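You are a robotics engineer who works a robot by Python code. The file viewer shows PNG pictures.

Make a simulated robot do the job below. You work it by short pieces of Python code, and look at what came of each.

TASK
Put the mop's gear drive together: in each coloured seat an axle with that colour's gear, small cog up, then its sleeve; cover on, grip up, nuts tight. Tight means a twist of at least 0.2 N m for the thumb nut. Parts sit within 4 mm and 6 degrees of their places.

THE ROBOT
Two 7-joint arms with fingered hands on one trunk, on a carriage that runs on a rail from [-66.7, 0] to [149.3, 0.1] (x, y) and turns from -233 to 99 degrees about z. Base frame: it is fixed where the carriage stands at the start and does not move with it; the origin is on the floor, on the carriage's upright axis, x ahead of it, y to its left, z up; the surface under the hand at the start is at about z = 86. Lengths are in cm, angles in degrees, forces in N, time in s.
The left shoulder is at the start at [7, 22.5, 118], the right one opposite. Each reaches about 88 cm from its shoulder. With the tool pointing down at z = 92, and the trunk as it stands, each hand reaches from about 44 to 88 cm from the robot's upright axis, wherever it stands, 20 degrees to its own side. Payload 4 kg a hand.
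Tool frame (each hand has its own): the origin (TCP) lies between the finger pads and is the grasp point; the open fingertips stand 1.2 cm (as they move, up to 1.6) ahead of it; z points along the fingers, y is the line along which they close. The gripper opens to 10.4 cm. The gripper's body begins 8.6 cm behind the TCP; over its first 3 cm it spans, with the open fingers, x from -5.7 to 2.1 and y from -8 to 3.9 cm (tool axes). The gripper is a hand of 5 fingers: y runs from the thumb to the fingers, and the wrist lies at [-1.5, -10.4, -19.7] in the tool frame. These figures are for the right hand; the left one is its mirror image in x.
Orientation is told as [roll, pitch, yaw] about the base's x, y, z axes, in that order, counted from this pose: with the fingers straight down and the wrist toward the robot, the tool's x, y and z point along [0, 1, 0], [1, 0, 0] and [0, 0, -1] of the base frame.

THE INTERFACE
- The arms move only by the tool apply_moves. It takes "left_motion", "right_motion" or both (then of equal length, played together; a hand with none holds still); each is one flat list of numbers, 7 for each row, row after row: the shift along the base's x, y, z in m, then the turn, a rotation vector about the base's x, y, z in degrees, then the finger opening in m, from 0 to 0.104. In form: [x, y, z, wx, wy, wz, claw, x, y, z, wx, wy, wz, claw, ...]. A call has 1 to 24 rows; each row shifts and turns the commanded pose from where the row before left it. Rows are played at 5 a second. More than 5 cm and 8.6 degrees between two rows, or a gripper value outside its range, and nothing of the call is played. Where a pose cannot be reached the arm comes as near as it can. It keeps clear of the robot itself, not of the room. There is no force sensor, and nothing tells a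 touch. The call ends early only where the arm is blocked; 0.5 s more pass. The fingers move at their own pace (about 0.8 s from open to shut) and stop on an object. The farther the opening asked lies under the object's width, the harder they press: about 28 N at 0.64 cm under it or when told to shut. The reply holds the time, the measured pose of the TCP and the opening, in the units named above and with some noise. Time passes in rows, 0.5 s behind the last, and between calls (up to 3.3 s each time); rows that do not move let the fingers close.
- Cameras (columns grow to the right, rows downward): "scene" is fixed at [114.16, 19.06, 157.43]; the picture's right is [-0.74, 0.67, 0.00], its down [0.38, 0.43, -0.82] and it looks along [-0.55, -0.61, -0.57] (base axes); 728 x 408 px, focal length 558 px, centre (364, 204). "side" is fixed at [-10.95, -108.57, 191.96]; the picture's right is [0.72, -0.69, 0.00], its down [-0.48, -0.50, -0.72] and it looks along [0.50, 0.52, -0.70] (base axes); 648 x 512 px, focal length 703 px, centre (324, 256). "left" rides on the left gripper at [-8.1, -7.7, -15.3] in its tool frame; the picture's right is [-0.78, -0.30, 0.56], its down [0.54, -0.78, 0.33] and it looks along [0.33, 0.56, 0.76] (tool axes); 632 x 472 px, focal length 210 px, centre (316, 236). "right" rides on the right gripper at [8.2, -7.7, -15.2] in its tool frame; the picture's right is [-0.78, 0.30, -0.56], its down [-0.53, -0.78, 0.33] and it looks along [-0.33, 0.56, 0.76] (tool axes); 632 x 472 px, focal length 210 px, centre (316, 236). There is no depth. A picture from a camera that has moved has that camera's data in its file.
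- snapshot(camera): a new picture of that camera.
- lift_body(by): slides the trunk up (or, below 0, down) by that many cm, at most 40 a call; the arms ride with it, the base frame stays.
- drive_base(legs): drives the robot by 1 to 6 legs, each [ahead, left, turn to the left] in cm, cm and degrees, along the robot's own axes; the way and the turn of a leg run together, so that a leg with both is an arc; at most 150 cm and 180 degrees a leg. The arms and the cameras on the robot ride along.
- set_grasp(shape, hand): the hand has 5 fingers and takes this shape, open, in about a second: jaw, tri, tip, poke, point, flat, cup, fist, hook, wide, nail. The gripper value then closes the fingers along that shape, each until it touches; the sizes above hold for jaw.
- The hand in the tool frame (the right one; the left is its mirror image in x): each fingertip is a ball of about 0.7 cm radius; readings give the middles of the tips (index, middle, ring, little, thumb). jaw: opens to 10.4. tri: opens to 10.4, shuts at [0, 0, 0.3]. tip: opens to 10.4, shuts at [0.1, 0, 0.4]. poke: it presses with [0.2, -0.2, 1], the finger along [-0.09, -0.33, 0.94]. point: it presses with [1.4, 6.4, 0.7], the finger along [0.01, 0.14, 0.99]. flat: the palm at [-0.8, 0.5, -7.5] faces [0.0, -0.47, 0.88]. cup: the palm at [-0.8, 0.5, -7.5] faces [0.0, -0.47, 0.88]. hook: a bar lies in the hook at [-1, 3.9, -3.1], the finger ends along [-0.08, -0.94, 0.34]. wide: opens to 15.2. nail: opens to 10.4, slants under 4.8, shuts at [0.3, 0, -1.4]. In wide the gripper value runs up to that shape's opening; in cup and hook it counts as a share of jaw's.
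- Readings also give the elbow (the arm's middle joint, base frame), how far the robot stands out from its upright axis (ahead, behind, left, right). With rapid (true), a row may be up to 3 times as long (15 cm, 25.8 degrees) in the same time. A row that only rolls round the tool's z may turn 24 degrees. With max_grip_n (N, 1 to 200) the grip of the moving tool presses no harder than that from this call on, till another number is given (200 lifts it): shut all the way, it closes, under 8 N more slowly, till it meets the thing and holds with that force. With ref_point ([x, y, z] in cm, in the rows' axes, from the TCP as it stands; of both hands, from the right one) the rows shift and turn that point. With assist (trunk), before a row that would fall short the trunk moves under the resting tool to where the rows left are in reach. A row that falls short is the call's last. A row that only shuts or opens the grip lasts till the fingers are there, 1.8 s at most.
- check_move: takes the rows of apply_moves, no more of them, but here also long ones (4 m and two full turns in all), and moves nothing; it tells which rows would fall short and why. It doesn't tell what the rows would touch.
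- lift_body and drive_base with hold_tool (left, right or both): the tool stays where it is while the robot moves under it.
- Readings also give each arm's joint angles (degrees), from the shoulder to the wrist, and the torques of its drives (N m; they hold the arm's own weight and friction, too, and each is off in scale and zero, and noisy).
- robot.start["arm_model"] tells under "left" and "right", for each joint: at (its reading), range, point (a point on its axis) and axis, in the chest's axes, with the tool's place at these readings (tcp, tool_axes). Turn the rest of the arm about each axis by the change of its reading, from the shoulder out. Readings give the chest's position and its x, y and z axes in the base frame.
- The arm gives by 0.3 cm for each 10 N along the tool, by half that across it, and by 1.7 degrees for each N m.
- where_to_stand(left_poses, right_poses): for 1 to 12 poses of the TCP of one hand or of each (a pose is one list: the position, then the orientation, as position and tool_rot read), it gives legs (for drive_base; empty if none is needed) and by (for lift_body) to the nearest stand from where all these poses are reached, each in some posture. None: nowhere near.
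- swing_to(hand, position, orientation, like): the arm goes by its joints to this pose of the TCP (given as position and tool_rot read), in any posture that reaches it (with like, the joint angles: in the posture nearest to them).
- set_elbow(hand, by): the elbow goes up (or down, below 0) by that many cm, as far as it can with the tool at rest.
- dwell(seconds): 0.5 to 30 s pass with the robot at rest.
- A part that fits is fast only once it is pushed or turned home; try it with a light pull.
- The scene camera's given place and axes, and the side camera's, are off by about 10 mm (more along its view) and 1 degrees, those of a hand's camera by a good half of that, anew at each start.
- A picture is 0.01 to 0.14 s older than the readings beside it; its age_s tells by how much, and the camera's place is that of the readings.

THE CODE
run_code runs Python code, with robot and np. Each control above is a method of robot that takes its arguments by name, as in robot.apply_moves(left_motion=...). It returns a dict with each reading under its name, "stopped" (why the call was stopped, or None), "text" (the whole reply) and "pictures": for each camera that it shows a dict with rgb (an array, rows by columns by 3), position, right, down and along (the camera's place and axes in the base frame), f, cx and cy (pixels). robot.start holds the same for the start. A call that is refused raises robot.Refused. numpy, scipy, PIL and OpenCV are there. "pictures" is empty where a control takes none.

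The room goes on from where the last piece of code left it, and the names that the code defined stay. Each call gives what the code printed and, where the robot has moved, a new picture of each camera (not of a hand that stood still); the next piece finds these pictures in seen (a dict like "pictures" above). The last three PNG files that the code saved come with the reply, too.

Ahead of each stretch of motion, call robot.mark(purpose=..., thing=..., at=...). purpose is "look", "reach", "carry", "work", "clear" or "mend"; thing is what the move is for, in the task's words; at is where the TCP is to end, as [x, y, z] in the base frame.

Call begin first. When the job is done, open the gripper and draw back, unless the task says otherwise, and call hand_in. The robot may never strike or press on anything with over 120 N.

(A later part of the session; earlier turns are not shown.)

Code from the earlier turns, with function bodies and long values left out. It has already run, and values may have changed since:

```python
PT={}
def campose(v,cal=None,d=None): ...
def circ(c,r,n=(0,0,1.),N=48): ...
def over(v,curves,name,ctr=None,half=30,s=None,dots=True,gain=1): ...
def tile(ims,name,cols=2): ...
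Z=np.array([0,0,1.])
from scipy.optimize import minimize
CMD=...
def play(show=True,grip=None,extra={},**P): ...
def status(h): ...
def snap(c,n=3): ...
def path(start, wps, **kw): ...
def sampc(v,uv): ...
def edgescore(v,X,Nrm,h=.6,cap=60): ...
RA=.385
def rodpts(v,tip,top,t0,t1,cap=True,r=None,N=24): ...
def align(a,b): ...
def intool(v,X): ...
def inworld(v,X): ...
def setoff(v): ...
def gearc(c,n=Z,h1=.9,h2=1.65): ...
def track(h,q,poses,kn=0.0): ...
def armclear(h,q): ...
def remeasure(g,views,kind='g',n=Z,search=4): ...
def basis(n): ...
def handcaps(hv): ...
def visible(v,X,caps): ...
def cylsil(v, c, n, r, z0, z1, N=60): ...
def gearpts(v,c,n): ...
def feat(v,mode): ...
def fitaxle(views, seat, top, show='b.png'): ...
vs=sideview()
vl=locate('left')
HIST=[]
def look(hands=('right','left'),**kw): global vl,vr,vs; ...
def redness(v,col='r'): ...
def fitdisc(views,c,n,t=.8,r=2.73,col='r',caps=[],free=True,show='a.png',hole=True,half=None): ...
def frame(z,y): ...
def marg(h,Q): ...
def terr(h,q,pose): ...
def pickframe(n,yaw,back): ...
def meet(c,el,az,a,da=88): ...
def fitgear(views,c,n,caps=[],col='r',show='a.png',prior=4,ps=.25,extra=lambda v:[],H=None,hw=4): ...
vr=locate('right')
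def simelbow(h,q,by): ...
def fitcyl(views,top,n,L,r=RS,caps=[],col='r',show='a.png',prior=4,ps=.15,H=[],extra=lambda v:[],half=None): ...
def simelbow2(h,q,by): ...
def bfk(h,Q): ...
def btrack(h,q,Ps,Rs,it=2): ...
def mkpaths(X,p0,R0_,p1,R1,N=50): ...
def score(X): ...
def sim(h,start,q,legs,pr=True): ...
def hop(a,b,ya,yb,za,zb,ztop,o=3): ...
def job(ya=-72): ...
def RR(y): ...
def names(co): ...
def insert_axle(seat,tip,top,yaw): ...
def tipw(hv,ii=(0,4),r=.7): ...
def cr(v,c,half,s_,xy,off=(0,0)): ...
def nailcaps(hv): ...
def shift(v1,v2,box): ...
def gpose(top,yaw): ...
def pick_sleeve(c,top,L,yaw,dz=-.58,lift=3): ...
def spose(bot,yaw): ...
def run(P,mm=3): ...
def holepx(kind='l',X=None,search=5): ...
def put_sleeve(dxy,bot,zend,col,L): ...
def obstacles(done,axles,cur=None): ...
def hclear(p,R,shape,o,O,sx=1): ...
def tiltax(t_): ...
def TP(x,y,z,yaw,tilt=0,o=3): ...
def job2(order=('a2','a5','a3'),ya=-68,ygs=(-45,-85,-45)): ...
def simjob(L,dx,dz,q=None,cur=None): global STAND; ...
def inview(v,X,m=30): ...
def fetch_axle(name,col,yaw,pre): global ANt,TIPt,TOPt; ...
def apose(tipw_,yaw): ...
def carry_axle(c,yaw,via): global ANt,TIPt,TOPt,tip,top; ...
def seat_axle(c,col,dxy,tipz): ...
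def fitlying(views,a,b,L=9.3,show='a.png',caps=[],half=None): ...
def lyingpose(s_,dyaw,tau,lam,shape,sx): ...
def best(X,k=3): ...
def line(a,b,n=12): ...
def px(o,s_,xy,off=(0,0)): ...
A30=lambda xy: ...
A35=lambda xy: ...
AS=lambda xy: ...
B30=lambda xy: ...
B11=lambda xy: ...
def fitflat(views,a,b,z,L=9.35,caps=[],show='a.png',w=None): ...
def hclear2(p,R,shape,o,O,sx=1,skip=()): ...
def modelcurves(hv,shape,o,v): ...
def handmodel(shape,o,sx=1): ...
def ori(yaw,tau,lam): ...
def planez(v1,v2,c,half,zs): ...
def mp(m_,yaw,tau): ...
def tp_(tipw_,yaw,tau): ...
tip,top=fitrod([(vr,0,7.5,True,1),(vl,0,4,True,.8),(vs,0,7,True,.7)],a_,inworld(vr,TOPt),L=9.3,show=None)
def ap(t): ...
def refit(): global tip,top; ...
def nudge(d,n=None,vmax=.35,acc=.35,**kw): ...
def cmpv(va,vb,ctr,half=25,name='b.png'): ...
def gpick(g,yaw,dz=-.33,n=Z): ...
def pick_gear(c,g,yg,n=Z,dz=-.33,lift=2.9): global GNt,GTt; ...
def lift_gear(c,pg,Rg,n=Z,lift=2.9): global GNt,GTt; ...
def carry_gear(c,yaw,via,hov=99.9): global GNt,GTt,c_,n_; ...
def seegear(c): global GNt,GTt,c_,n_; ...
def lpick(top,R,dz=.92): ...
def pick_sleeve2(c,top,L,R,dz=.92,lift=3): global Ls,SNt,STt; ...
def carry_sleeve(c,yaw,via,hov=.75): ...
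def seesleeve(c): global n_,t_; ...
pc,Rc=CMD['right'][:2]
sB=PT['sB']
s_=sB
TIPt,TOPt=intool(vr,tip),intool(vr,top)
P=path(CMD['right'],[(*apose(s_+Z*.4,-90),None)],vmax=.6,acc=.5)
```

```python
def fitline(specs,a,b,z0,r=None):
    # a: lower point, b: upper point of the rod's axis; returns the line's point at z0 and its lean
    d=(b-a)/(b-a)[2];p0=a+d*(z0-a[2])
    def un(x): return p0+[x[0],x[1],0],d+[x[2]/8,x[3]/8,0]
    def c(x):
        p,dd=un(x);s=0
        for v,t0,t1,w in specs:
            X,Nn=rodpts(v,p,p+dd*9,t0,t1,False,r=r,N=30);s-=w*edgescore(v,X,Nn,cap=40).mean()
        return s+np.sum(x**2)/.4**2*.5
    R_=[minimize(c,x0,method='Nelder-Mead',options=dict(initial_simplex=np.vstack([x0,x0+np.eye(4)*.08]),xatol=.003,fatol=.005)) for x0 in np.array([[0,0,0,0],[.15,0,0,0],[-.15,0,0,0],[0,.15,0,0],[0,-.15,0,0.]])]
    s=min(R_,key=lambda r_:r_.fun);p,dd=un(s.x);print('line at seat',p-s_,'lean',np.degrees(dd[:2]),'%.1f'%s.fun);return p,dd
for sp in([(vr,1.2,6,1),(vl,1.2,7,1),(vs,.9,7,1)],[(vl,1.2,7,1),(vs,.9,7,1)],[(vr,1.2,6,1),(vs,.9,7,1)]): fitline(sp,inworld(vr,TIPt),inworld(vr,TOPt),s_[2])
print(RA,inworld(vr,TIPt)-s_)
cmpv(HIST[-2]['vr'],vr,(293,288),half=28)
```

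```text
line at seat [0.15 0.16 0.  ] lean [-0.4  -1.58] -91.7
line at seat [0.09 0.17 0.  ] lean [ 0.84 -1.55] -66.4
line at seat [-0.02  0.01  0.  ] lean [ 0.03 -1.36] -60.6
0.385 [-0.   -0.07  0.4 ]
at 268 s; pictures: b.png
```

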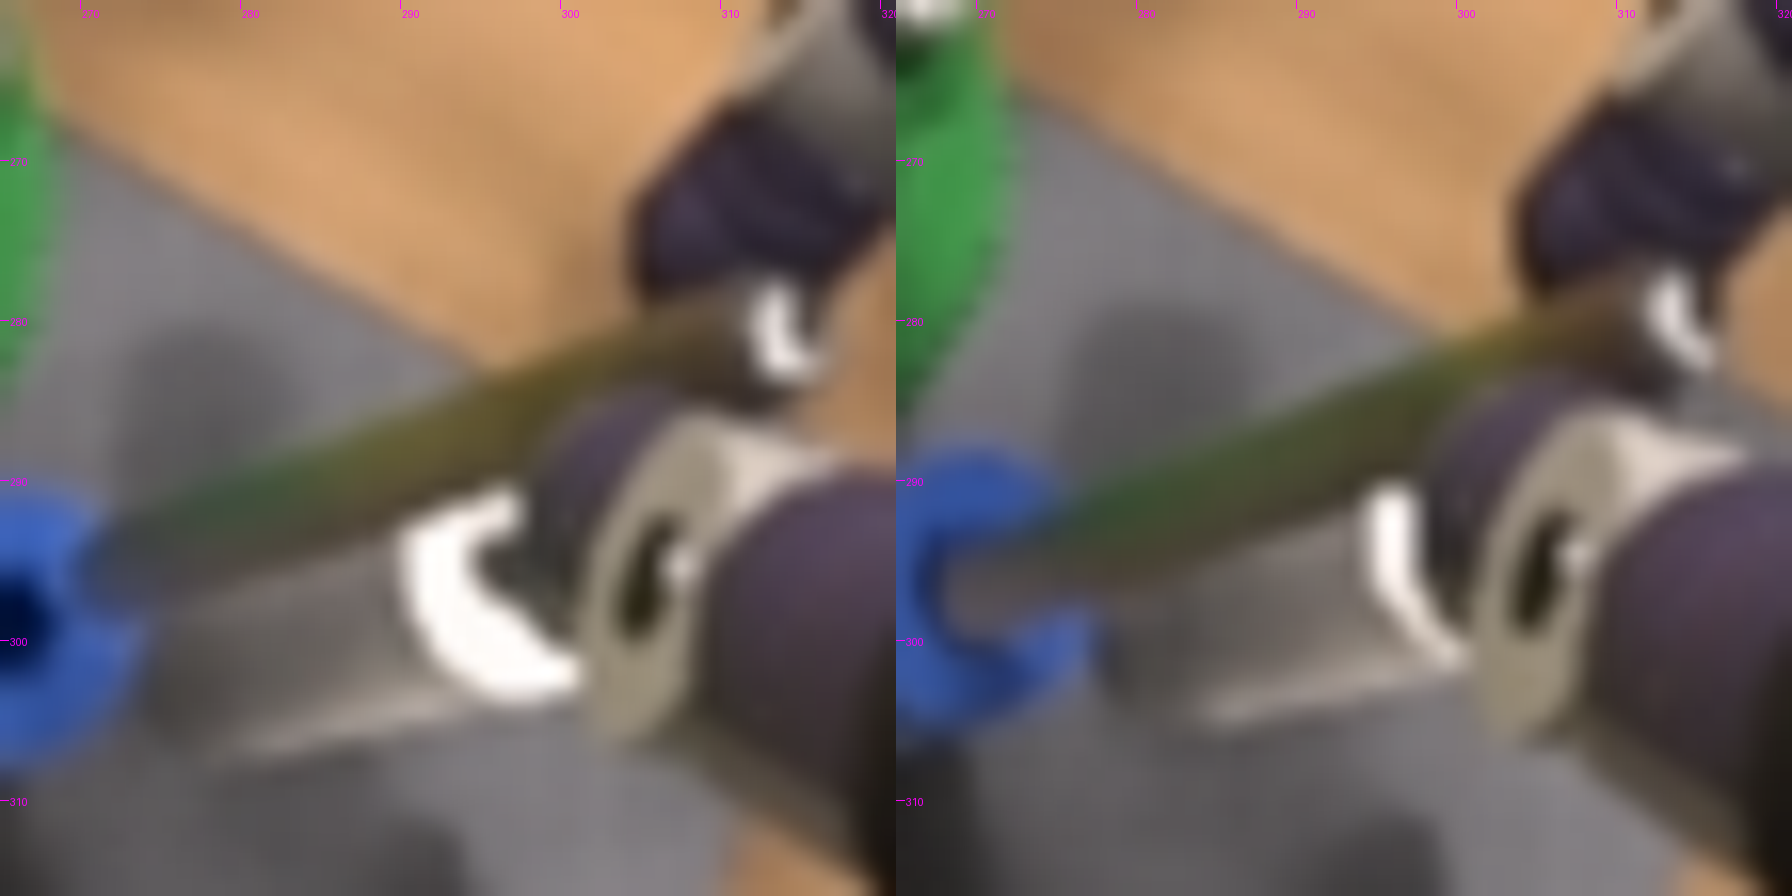

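```python
p_,dd=np.array([s_[0]+.12,s_[1]+.16,s_[2]]),np.array([-.003,-.027,1]);tip=p_+dd*.37;top=tip+dd*9.3
TIPt,TOPt=intool(vr,tip),intool(vr,top);ANt=(TOPt-TIPt)/np.linalg.norm(TOPt-TIPt);setoff(vr);print(TIPt,TOPt)
P=path(CMD['right'],[(*apose(s_+Z*.15,-90),None)],vmax=.3,acc=.3,wmax=1.2)
play(right=P);look()
def showline():
    a,b=inworld(vr,TIPt),inworld(vr,TOPt)
    tile([over(v,[rodpts(v,a,b,0,9.3,True,N=14)[0],circ(s_,1.1,N=14)],None,ctr=s_+Z*1.3,half=h_,gain=1.3) for v,h_ in((vr,33),(vl,25),(vs,25))],'a.png')
p_,dd=fitline([(vr,1.2,6,1),(vl,1.2,7,1),(vs,.9,7,1)],inworld(vr,TIPt),inworld(vr,TOPt),s_[2]);print(inworld(vr,TIPt)-s_);showline();cmpv(HIST[-2]['vr'],vr,(293,288),half=28)
```

```text
[ 0.4 -0.6  8.6] [ 0.27 -0.04 -0.68]
t 268.5 right pos [ 62.38 -42.31 101.44] err [-0.09 -0.01 -0.02] rot [-0.6, -2.9, -90.1] rerr [-0.02 -0.24 -0.3 ] open 0.47 
  tips [[0.31, 0.87, 0.41], [-0.98, -0.2, -5.95], [-2.47, -0.41, -6.64], [-3.72, -0.53, -7.12], [-0.04, -0.88, 0.3]] 
  q [34.6, 51.0, -66.8, 134.3, 12.7, -84.8, 74.0] tau [10.17, 6.31, 4.32, 4.23, -0.4, 0.26, 0.13]
right kept ['cA', 'cB', 'cBl', 'cC', 'cG', 'cR', 'cW', 'cY', 'gW', 'lW', 'n1'] rms 0.18 d [-0.07 -0.09 -0.14  0.03 -0.02  0.04]
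  tool [ 62.37 -42.29 101.34] [ -0.5   -3.03 -90.09] off [-0.1   0.01 -0.12] [-0.15 -0.35 -0.28]
left kept ['cA', 'cB', 'cBl', 'cG', 'cR', 'cY', 'gW', 'n1', 'n2', 'sW'] rms 0.09 d [-0.05 -0.08  0.03 -0.05 -0.07 -0.06]
  tool [106.48 -39.96 124.64] [-20.11  53.36 -94.22] off [0.03 0.11 0.07] [ 0.1  -0.1   0.04]
line at seat [0.14 0.21 0.  ] lean [-2.07 -1.  ] -93.5
[0.   0.18 0.14]
at 269 s; pictures: scene, side, a.png, b.png
```

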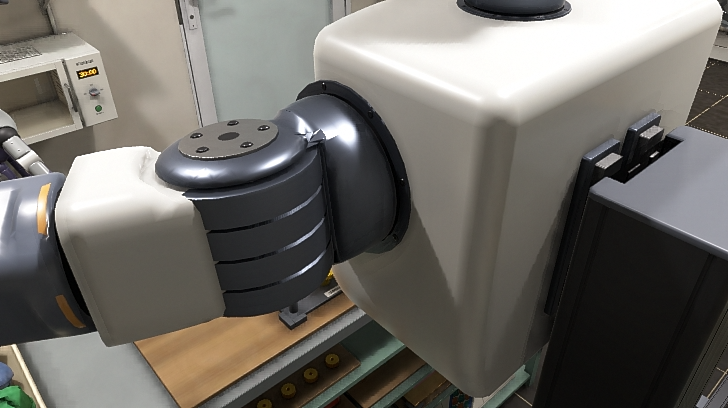

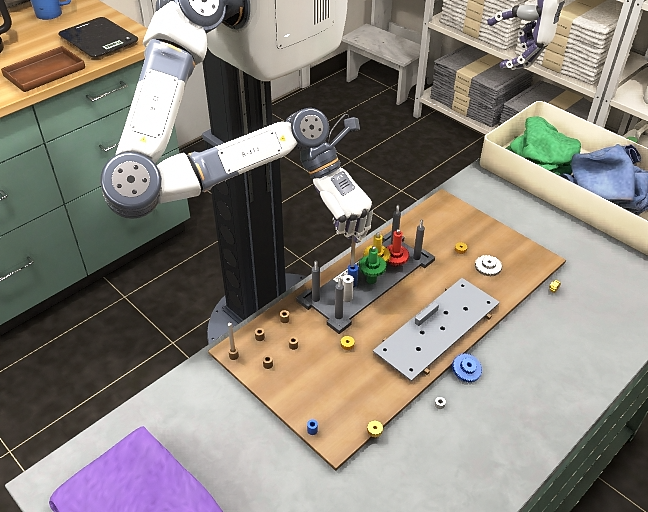

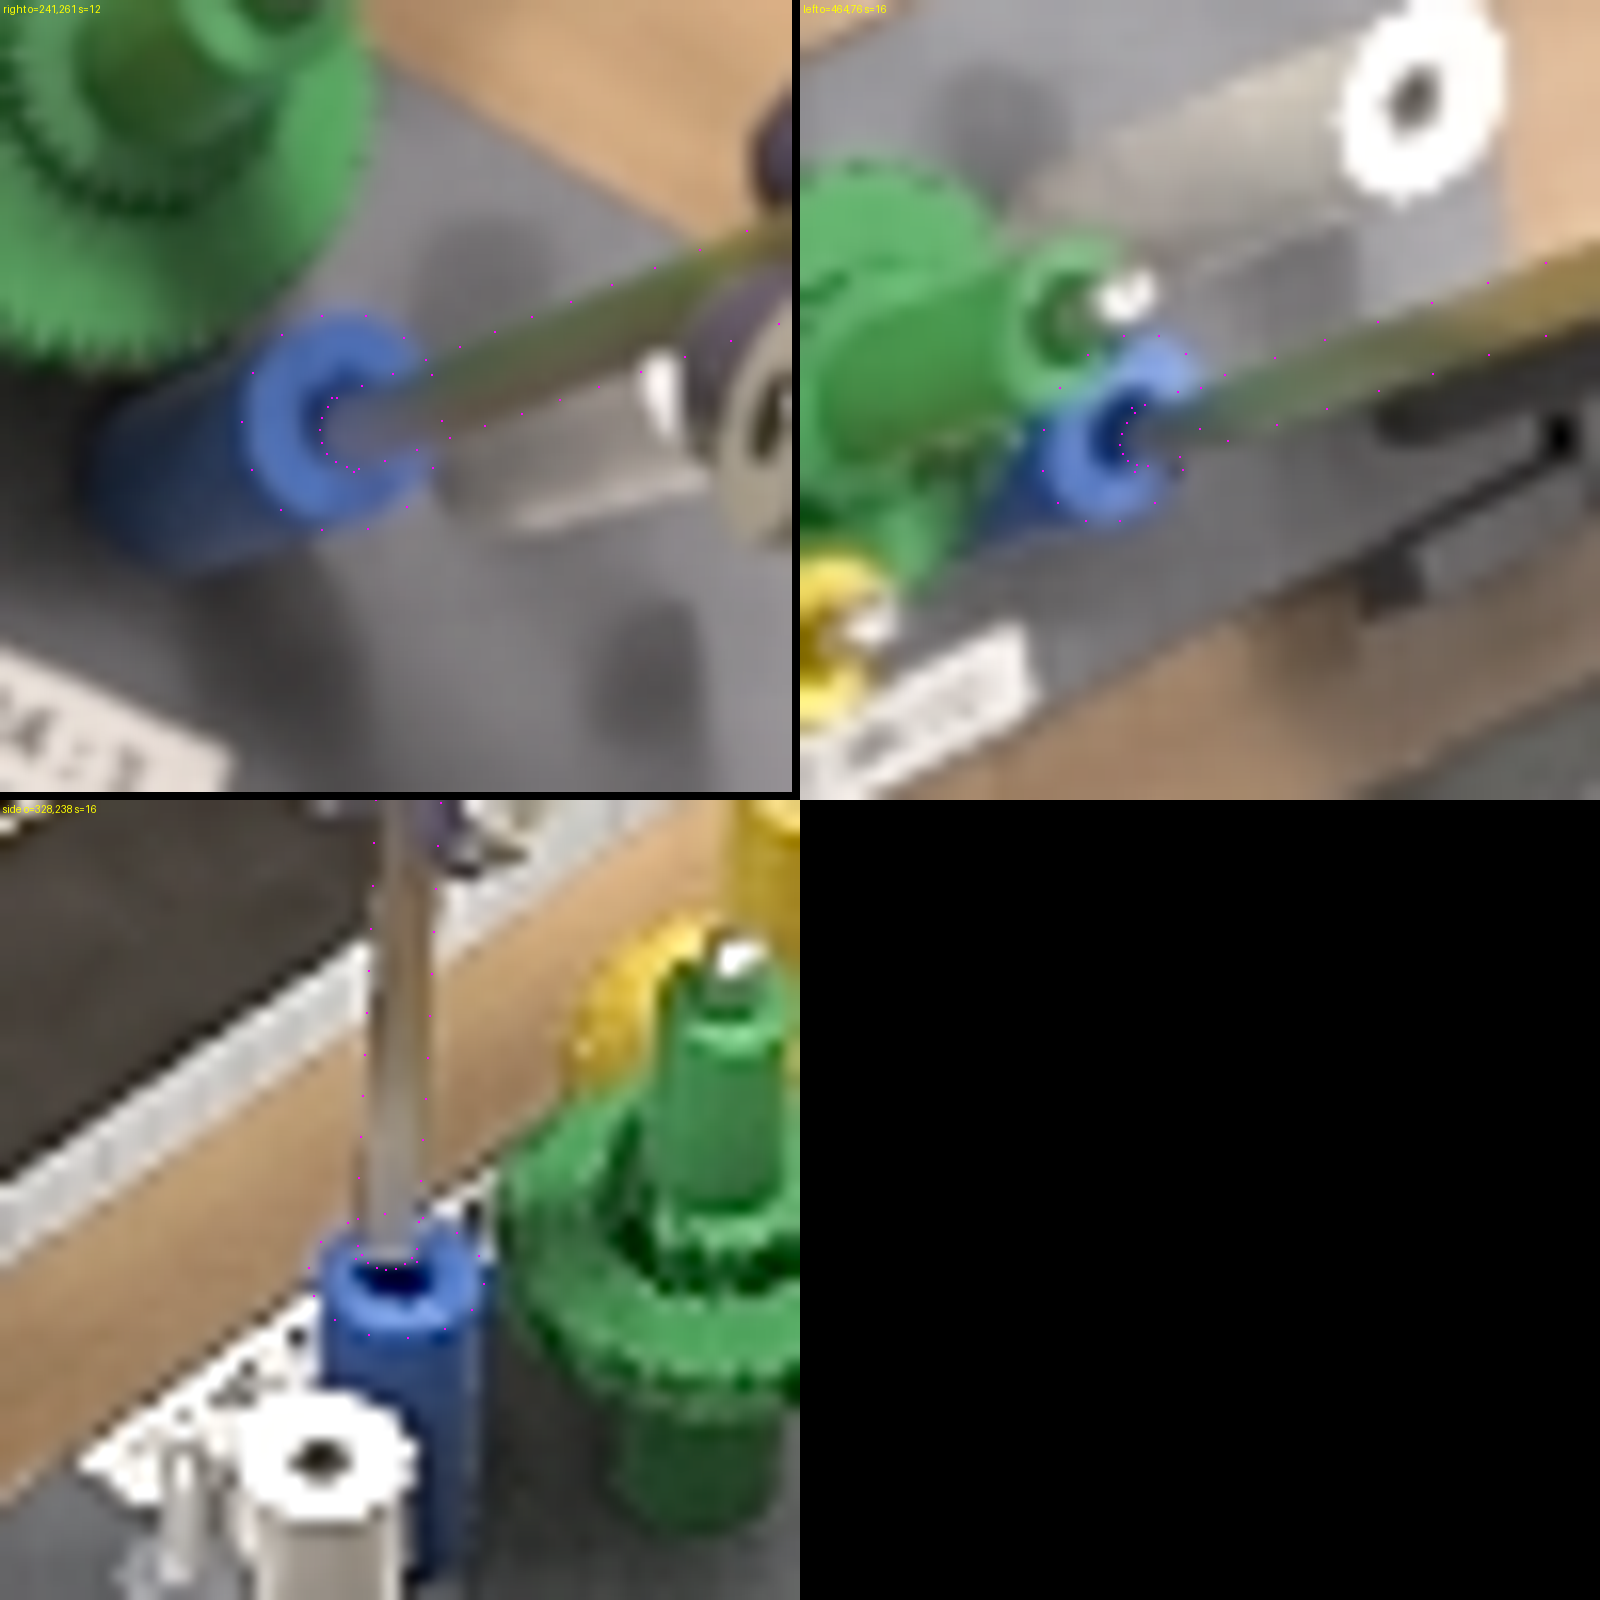

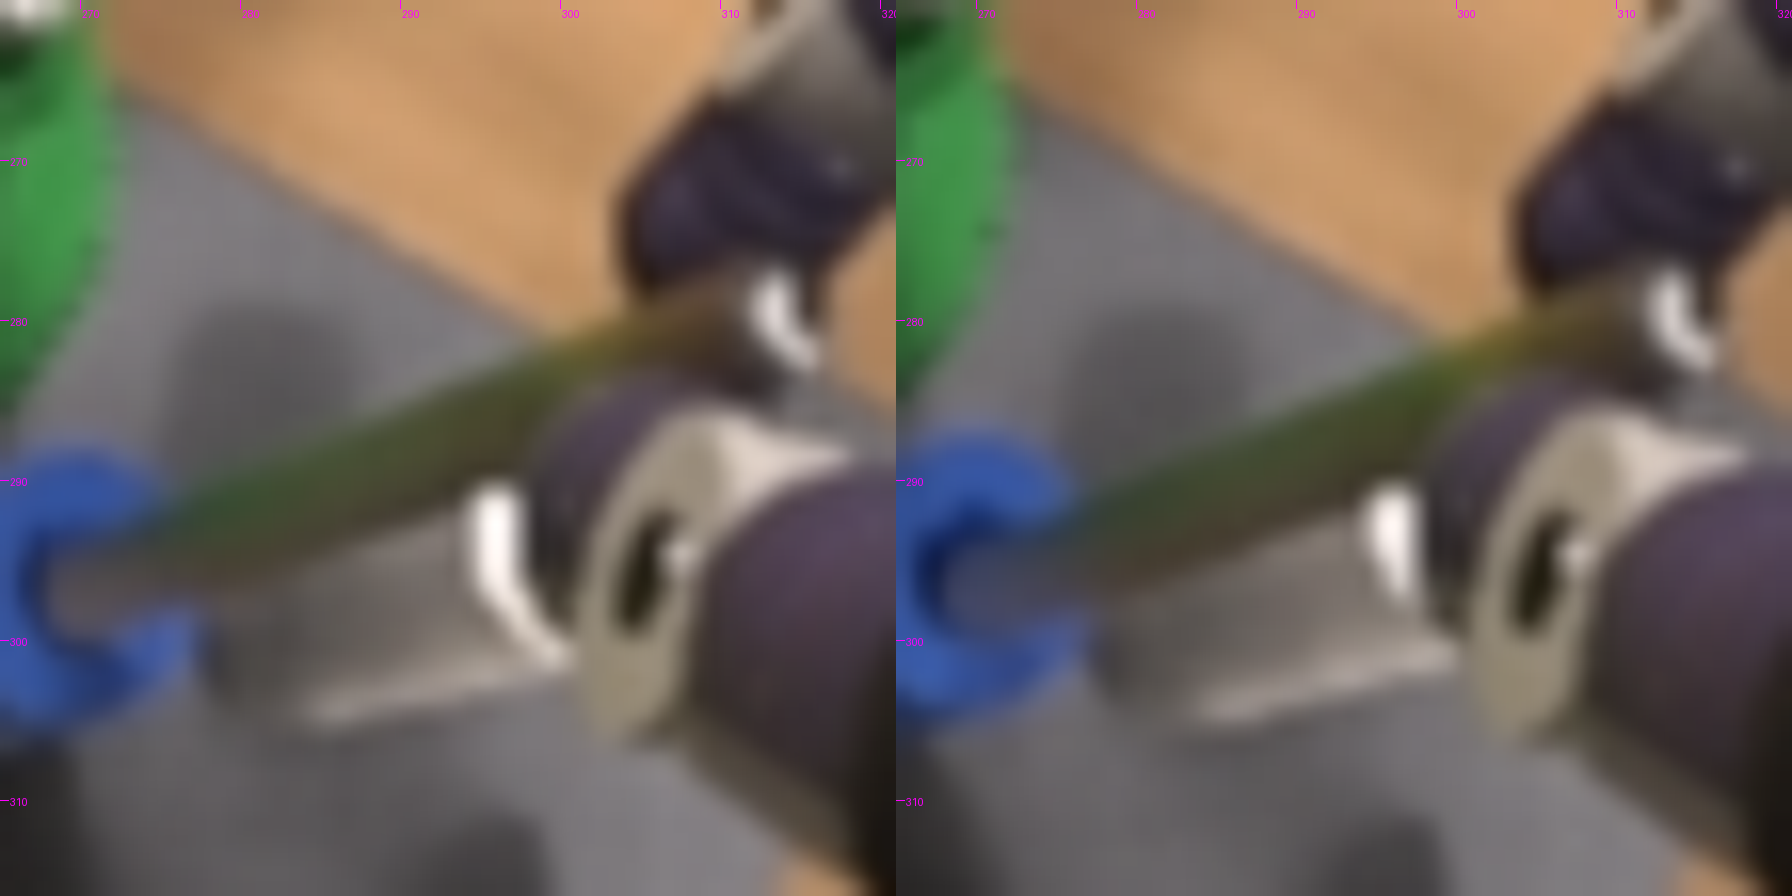

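```python
v0_=vr
pc,Rc=CMD['right'][:2];play(right=[(pc+[-.03,-.2,0],Rc,0),(pc+[-.03,-.22,-.05],Rc,0),(pc+[-.03,-.22,-.35],Rc,0)]);look()
p_,dd=fitline([(vr,1.2,6,1),(vl,1.2,7,1),(vs,.9,7,1)],inworld(vr,TIPt),inworld(vr,TOPt),s_[2]);print(inworld(vr,TIPt)-s_);showline();cmpv(v0_,vr,(293,288),half=28)
```

```text
t 269.4 right pos [ 62.31 -42.61 101.06] err [-0.13 -0.09 -0.05] rot [-0.6, -2.9, -90.1] rerr [-0.02 -0.24 -0.3 ] open 0.47 
  tips [[0.31, 0.87, 0.41], [-0.98, -0.2, -5.95], [-2.47, -0.41, -6.64], [-3.72, -0.53, -7.12], [-0.04, -0.88, 0.3]] 
  q [34.4, 51.0, -66.8, 133.5, 12.5, -84.1, 73.9] tau [10.2, 5.24, 4.64, 3.82, -0.46, 0.26, 0.17]
right kept ['cA', 'cB', 'cBl', 'cC', 'cG', 'cR', 'cW', 'cY', 'gW', 'lW', 'n1'] rms 0.17 d [ 0.03 -0.06 -0.04  0.05  0.08  0.06]
  tool [ 62.34 -42.56 100.99] [ -0.56  -2.92 -90.09] off [-0.11 -0.04 -0.12] [-0.04 -0.28 -0.29]
left kept ['cA', 'cB', 'cBl', 'cG', 'cR', 'cY', 'gW', 'n1', 'n2', 'sW'] rms 0.08 d [-0.04 -0.08  0.02 -0.04 -0.07 -0.06]
  tool [106.48 -39.95 124.64] [-20.1   53.36 -94.21] off [0.03 0.11 0.07] [ 0.1  -0.11  0.05]
line at seat [-0.05 -0.02  0.  ] lean [ 0.3  -1.25] -92.4
[-0.04 -0.07 -0.21]
at 269 s; pictures: scene, right, side, a.png, b.png
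```

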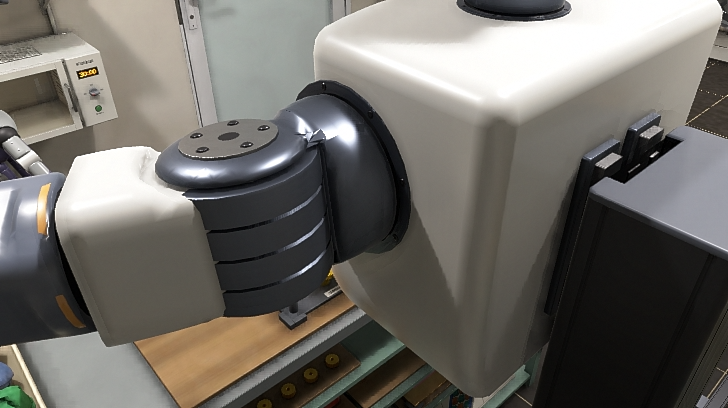

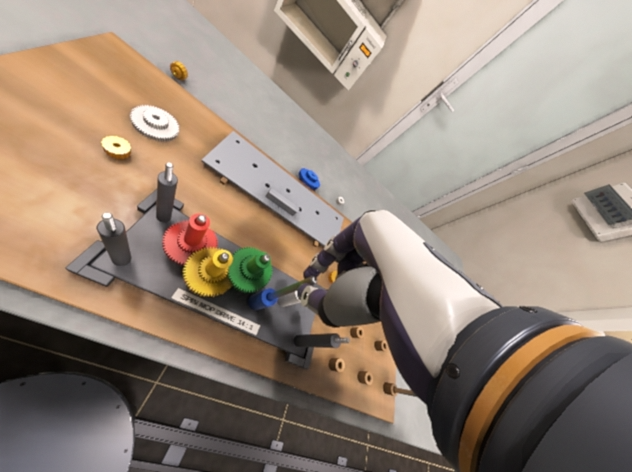

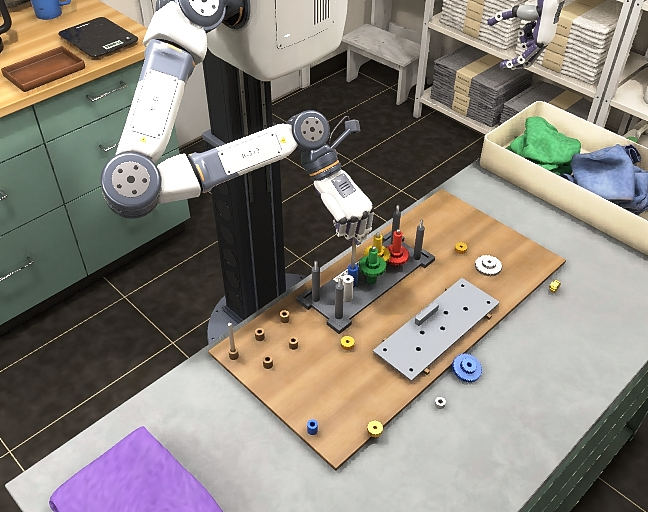

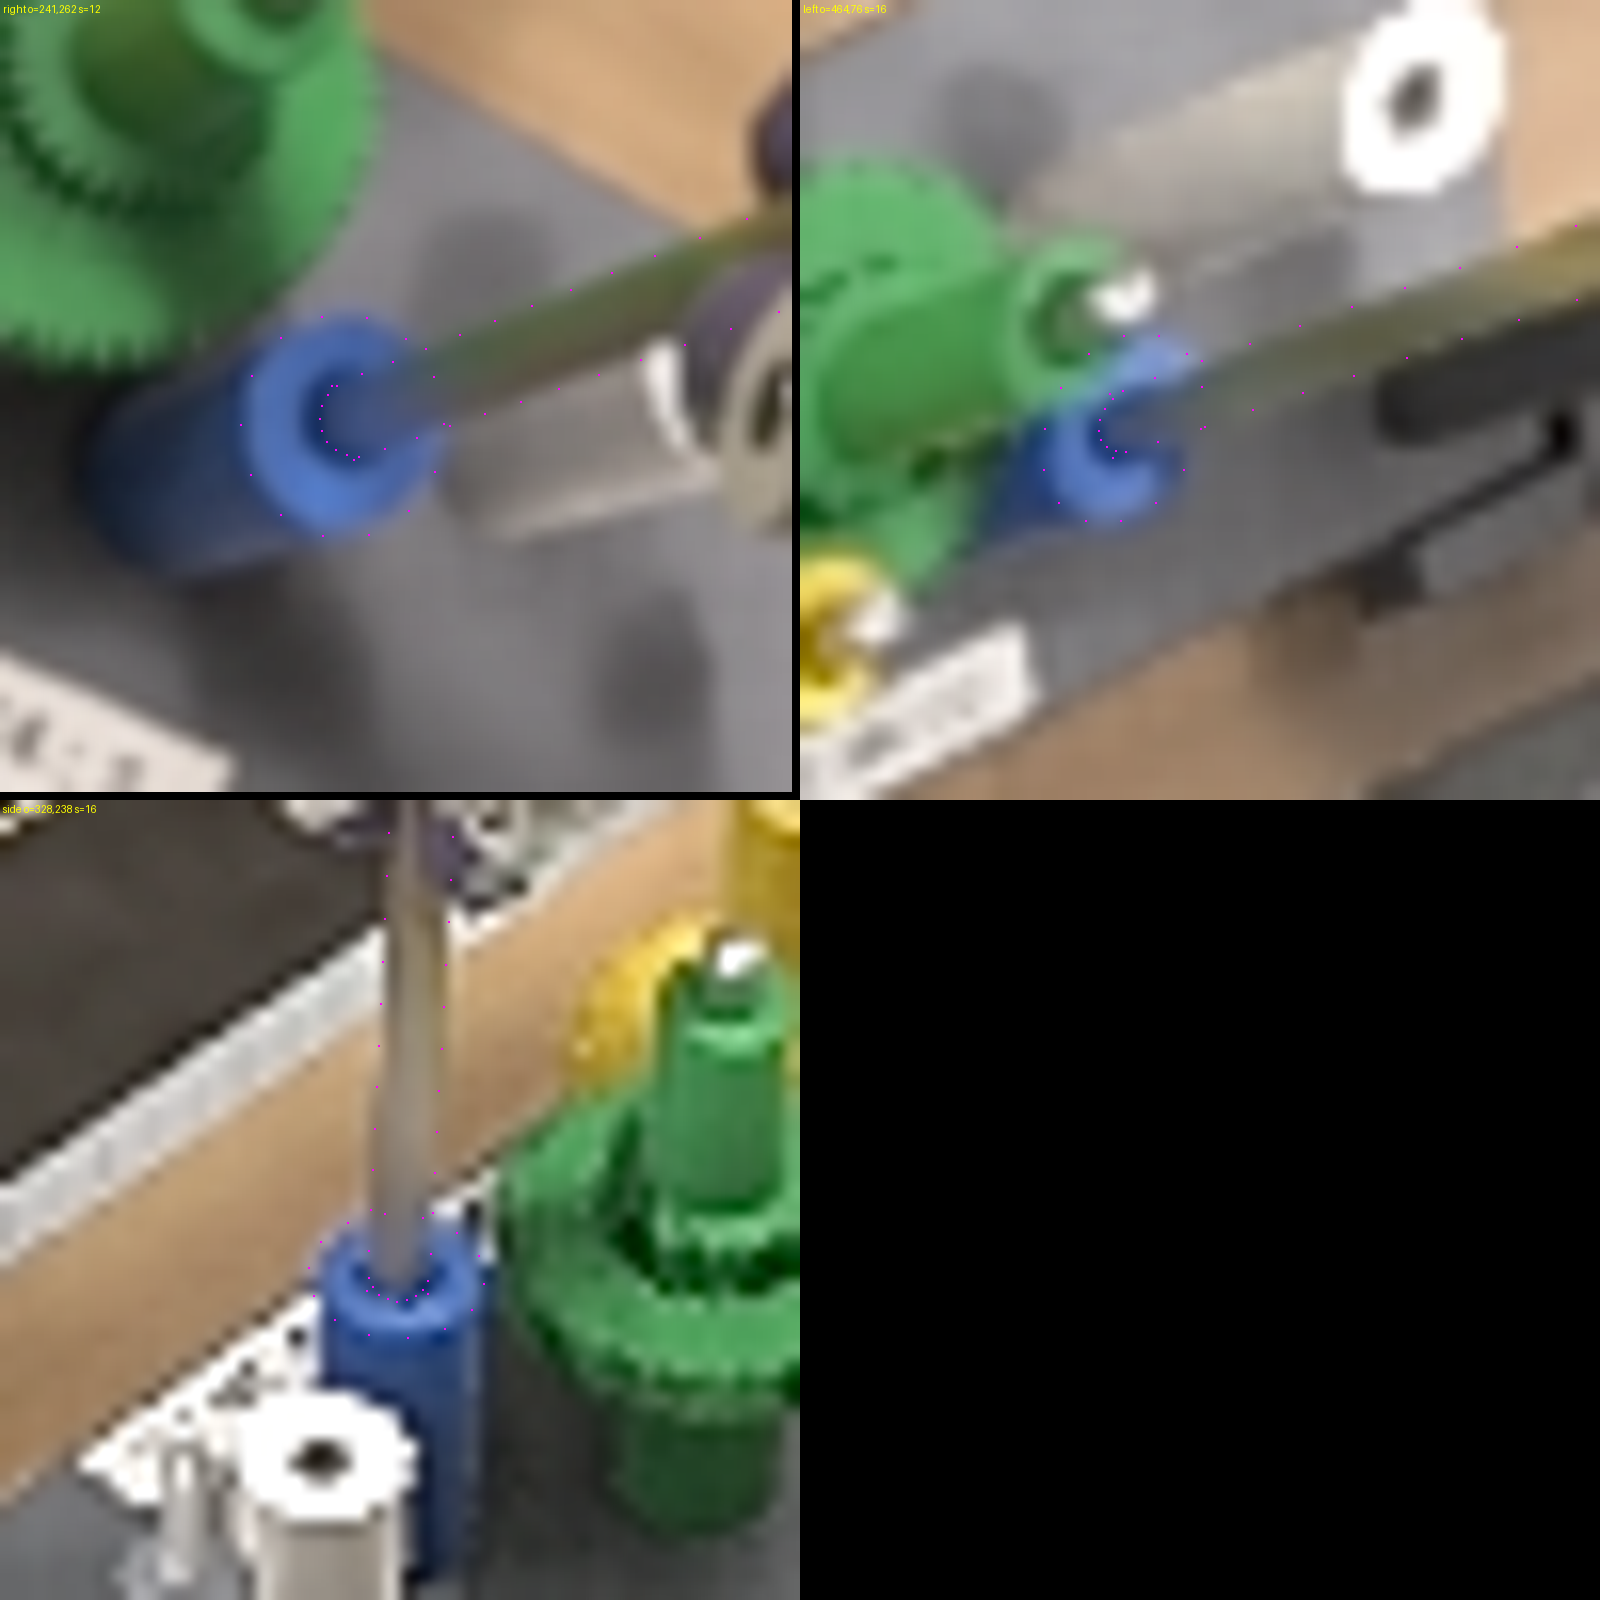

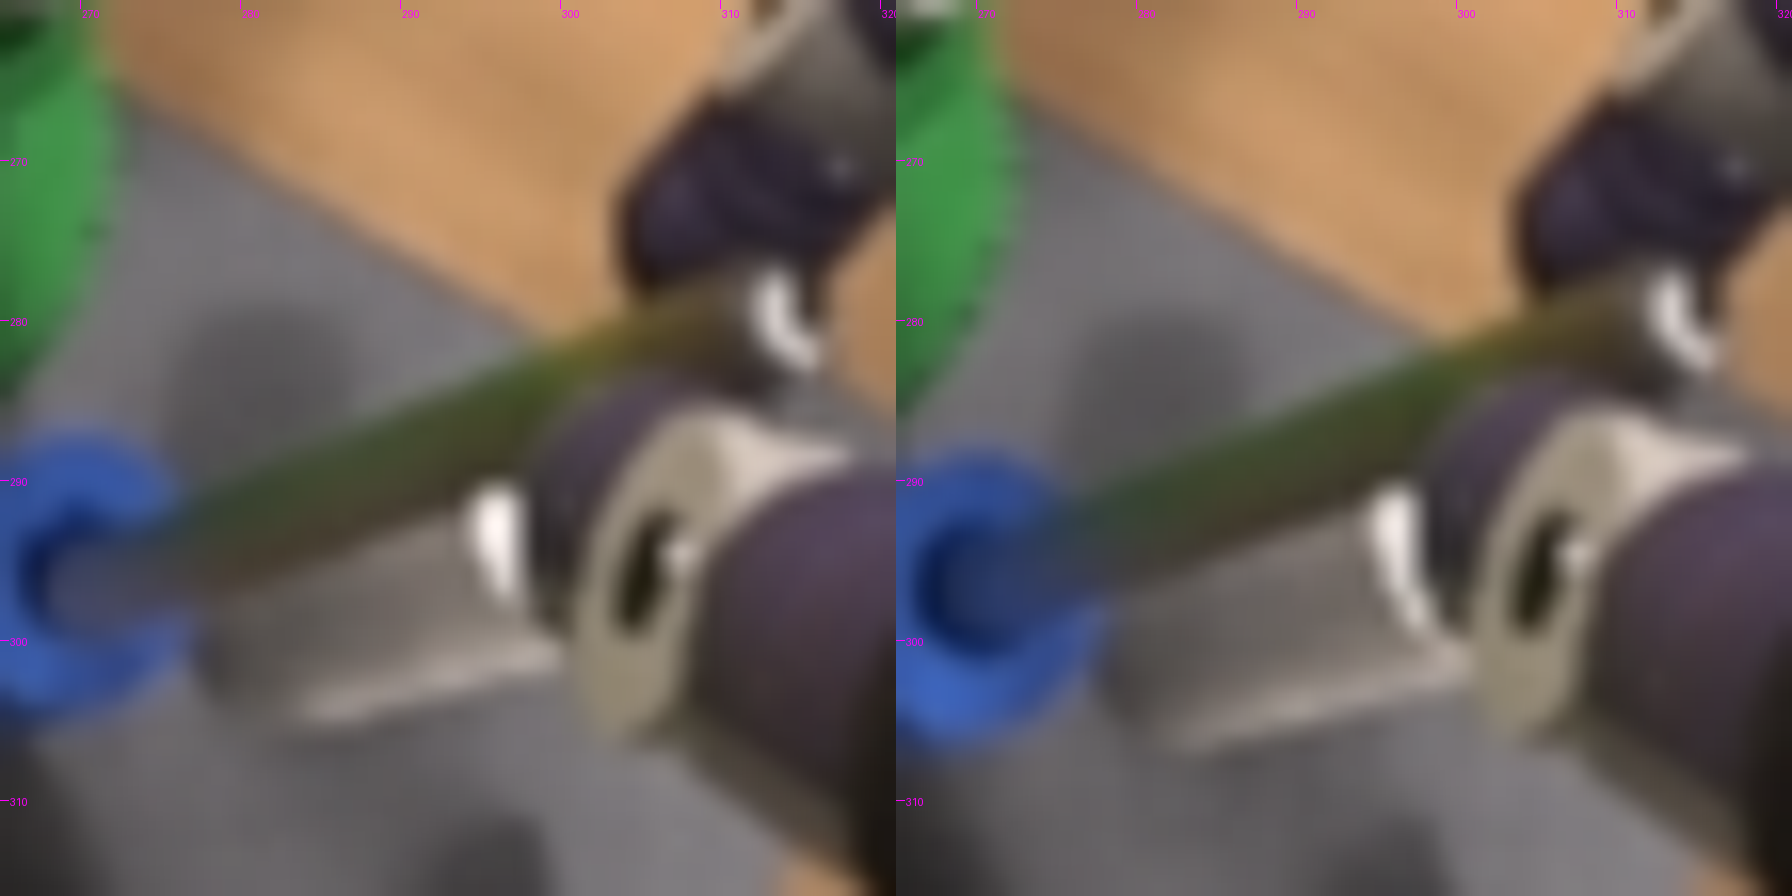

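```python
def topspot(v,c,h=4):
    g=v['rgb'].astype(float).mean(2);x0,y0=int(round(c[0]))-h,int(round(c[1]))-h;w=np.clip(g[y0:y0+2*h+1,x0:x0+2*h+1]-165,0,None)
    if w.sum()<20: return None
    yy,xx=np.mgrid[y0:y0+2*h+1,x0:x0+2*h+1];return np.array([(xx*w).sum(),(yy*w).sum()])/w.sum()
def push_axle(c0,d1,d2):
    u0=topspot(vr,c0);nudge(d1,vmax=.35,show=False);u1=topspot(snap('right'),c0);print(u0,u1)
    if u1 is None or np.linalg.norm(u1-u0)>.8: print('slid');status('right');look();return False
    nudge(d2,vmax=.8,acc=.45);look();print(topspot(vr,c0),inworld(vr,TIPt),inworld(vr,TOPt));return True
zt=inworld(vr,TIPt)[2]
ok=push_axle((313.5,280),[.04,.04,-.6],[.02,.06,87.93-(zt-.6)]);cmpv(v0_,vr,(303,284),half=25)
```

```text
[313.23 279.42] [312.52 279.55]
t 272.2 right pos [ 62.41 -42.35  96.61] err [-0.09  0.07 -0.07] rot [-0.6, -2.9, -90.1] rerr [-0.02 -0.24 -0.3 ] open 0.23 
  tips [[0.31, 0.87, 0.41], [-0.98, -0.2, -5.95], [-2.47, -0.41, -6.64], [-3.72, -0.53, -7.12], [0.05, -0.83, 0.34]] 
  q [30.1, 49.8, -69.0, 128.4, 6.5, -78.7, 75.2] tau [9.88, 5.57, 4.15, 3.97, -0.47, 0.2, 0.15]
right kept ['cA', 'cB', 'cC', 'cG', 'cR', 'cW', 'cY', 'gW', 'lW', 'n1'] rms 0.09 d [ 0.05 -0.05 -0.06  0.09 -0.03 -0.02]
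  tool [ 62.42 -42.39  96.6 ] [ -0.53  -2.87 -90.08] off [-0.09  0.03 -0.07] [ 0.01 -0.32 -0.27]
left kept ['cA', 'cB', 'cBl', 'cG', 'cR', 'cY', 'gW', 'n1', 'n2'] rms 0.06 d [-0.04 -0.07  0.06 -0.01 -0.08 -0.05]
  tool [106.48 -39.94 124.61] [-20.11  53.32 -94.23] off [0.04 0.13 0.04] [ 0.07 -0.1   0.04]
[316.52 281.44] [ 62.74 -42.23  87.98] [ 62.69 -42.32  97.28]
at 272 s; pictures: scene, right, side, b.png
```

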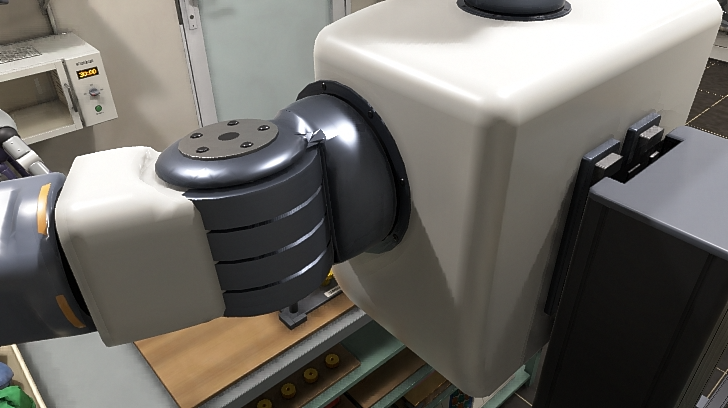

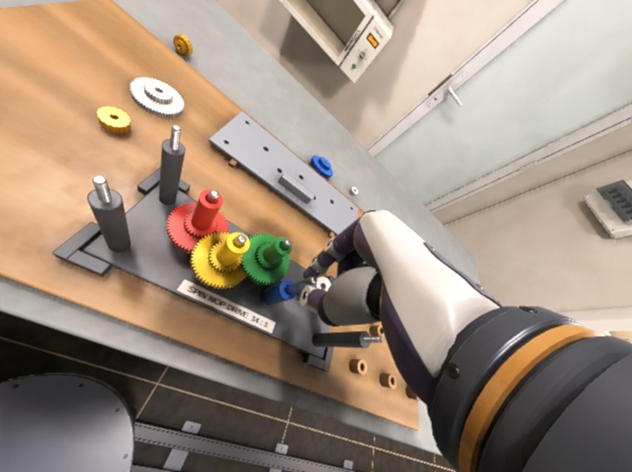

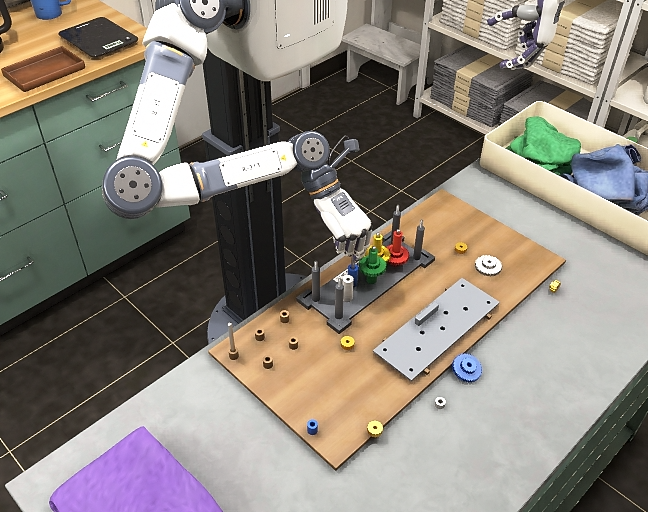

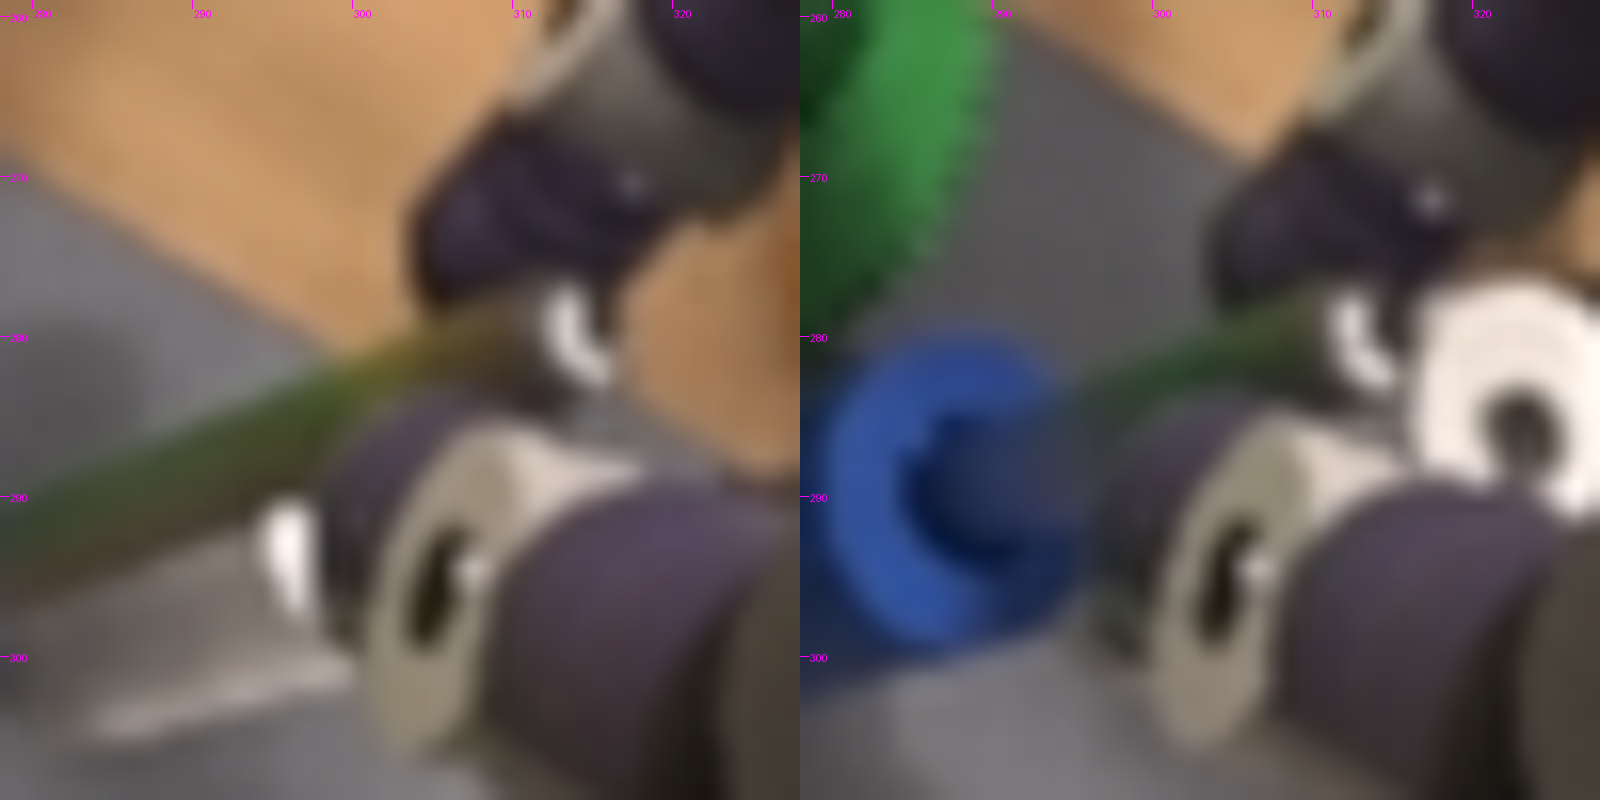

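```python
gB=PT['gB'].copy();print(gB)
cands=[h for h in HIST[-14:]];V=[HIST[-1]['vs']]+[h['vr'] for h in cands if inview(h['vr'],gB) and visible(h['vr'],gB[None],handcaps(h['vr']))[0]]
print([(v['cam'],campose(v)[1].round()) for v in V])
V=[V[0],V[1],V[-1]]+[v for v in V[2:-1] if campose(v)[1][0]<50][:1]
cB_,nB_=fitgear(V,gB,np.array([0,-.2,.98]),col='b',prior=10,ps=.3,show=None)
tile([over(v,[gearpts(v,cB_,nB_)[0],circ(cB_,.45,nB_,12),circ(cB_,1.45,nB_,24)],None,ctr=cB_-nB_*.8,half=22,gain=1.3) for v in V],'a.png')
```

```text
[ 63.18 -71.66  88.18]
[('side', array([ -11., -109.,  192.])), ('right', array([ 71., -37., 116.])), ('right', array([ 71., -37., 115.])), ('right', array([ 71., -37., 110.])), ('right', array([ 54., -28., 112.])), ('right', array([ 54., -28., 111.])), ('right', array([ 68., -37., 119.])), ('right', array([ 68., -37., 114.])), ('right', array([ 45., -36., 115.])), ('right', array([ 45., -36., 115.])), ('right', array([ 71., -35., 119.])), ('right', array([ 71., -35., 118.])), ('right', array([ 71., -34., 118.])), ('right', array([ 71., -34., 117.])), ('right', array([ 71., -34., 113.]))]
gear [ 63.15 -71.71  88.22] lean [ -0.32 -14.25] holes [('side', array([ 0.12, -0.12])), ('right', array([ 0.27, -0.14])), ('right', array([0.5 , 0.23]))] n [60, 60, 60, 60] score -257.2
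at 272 s; pictures: a.png
```

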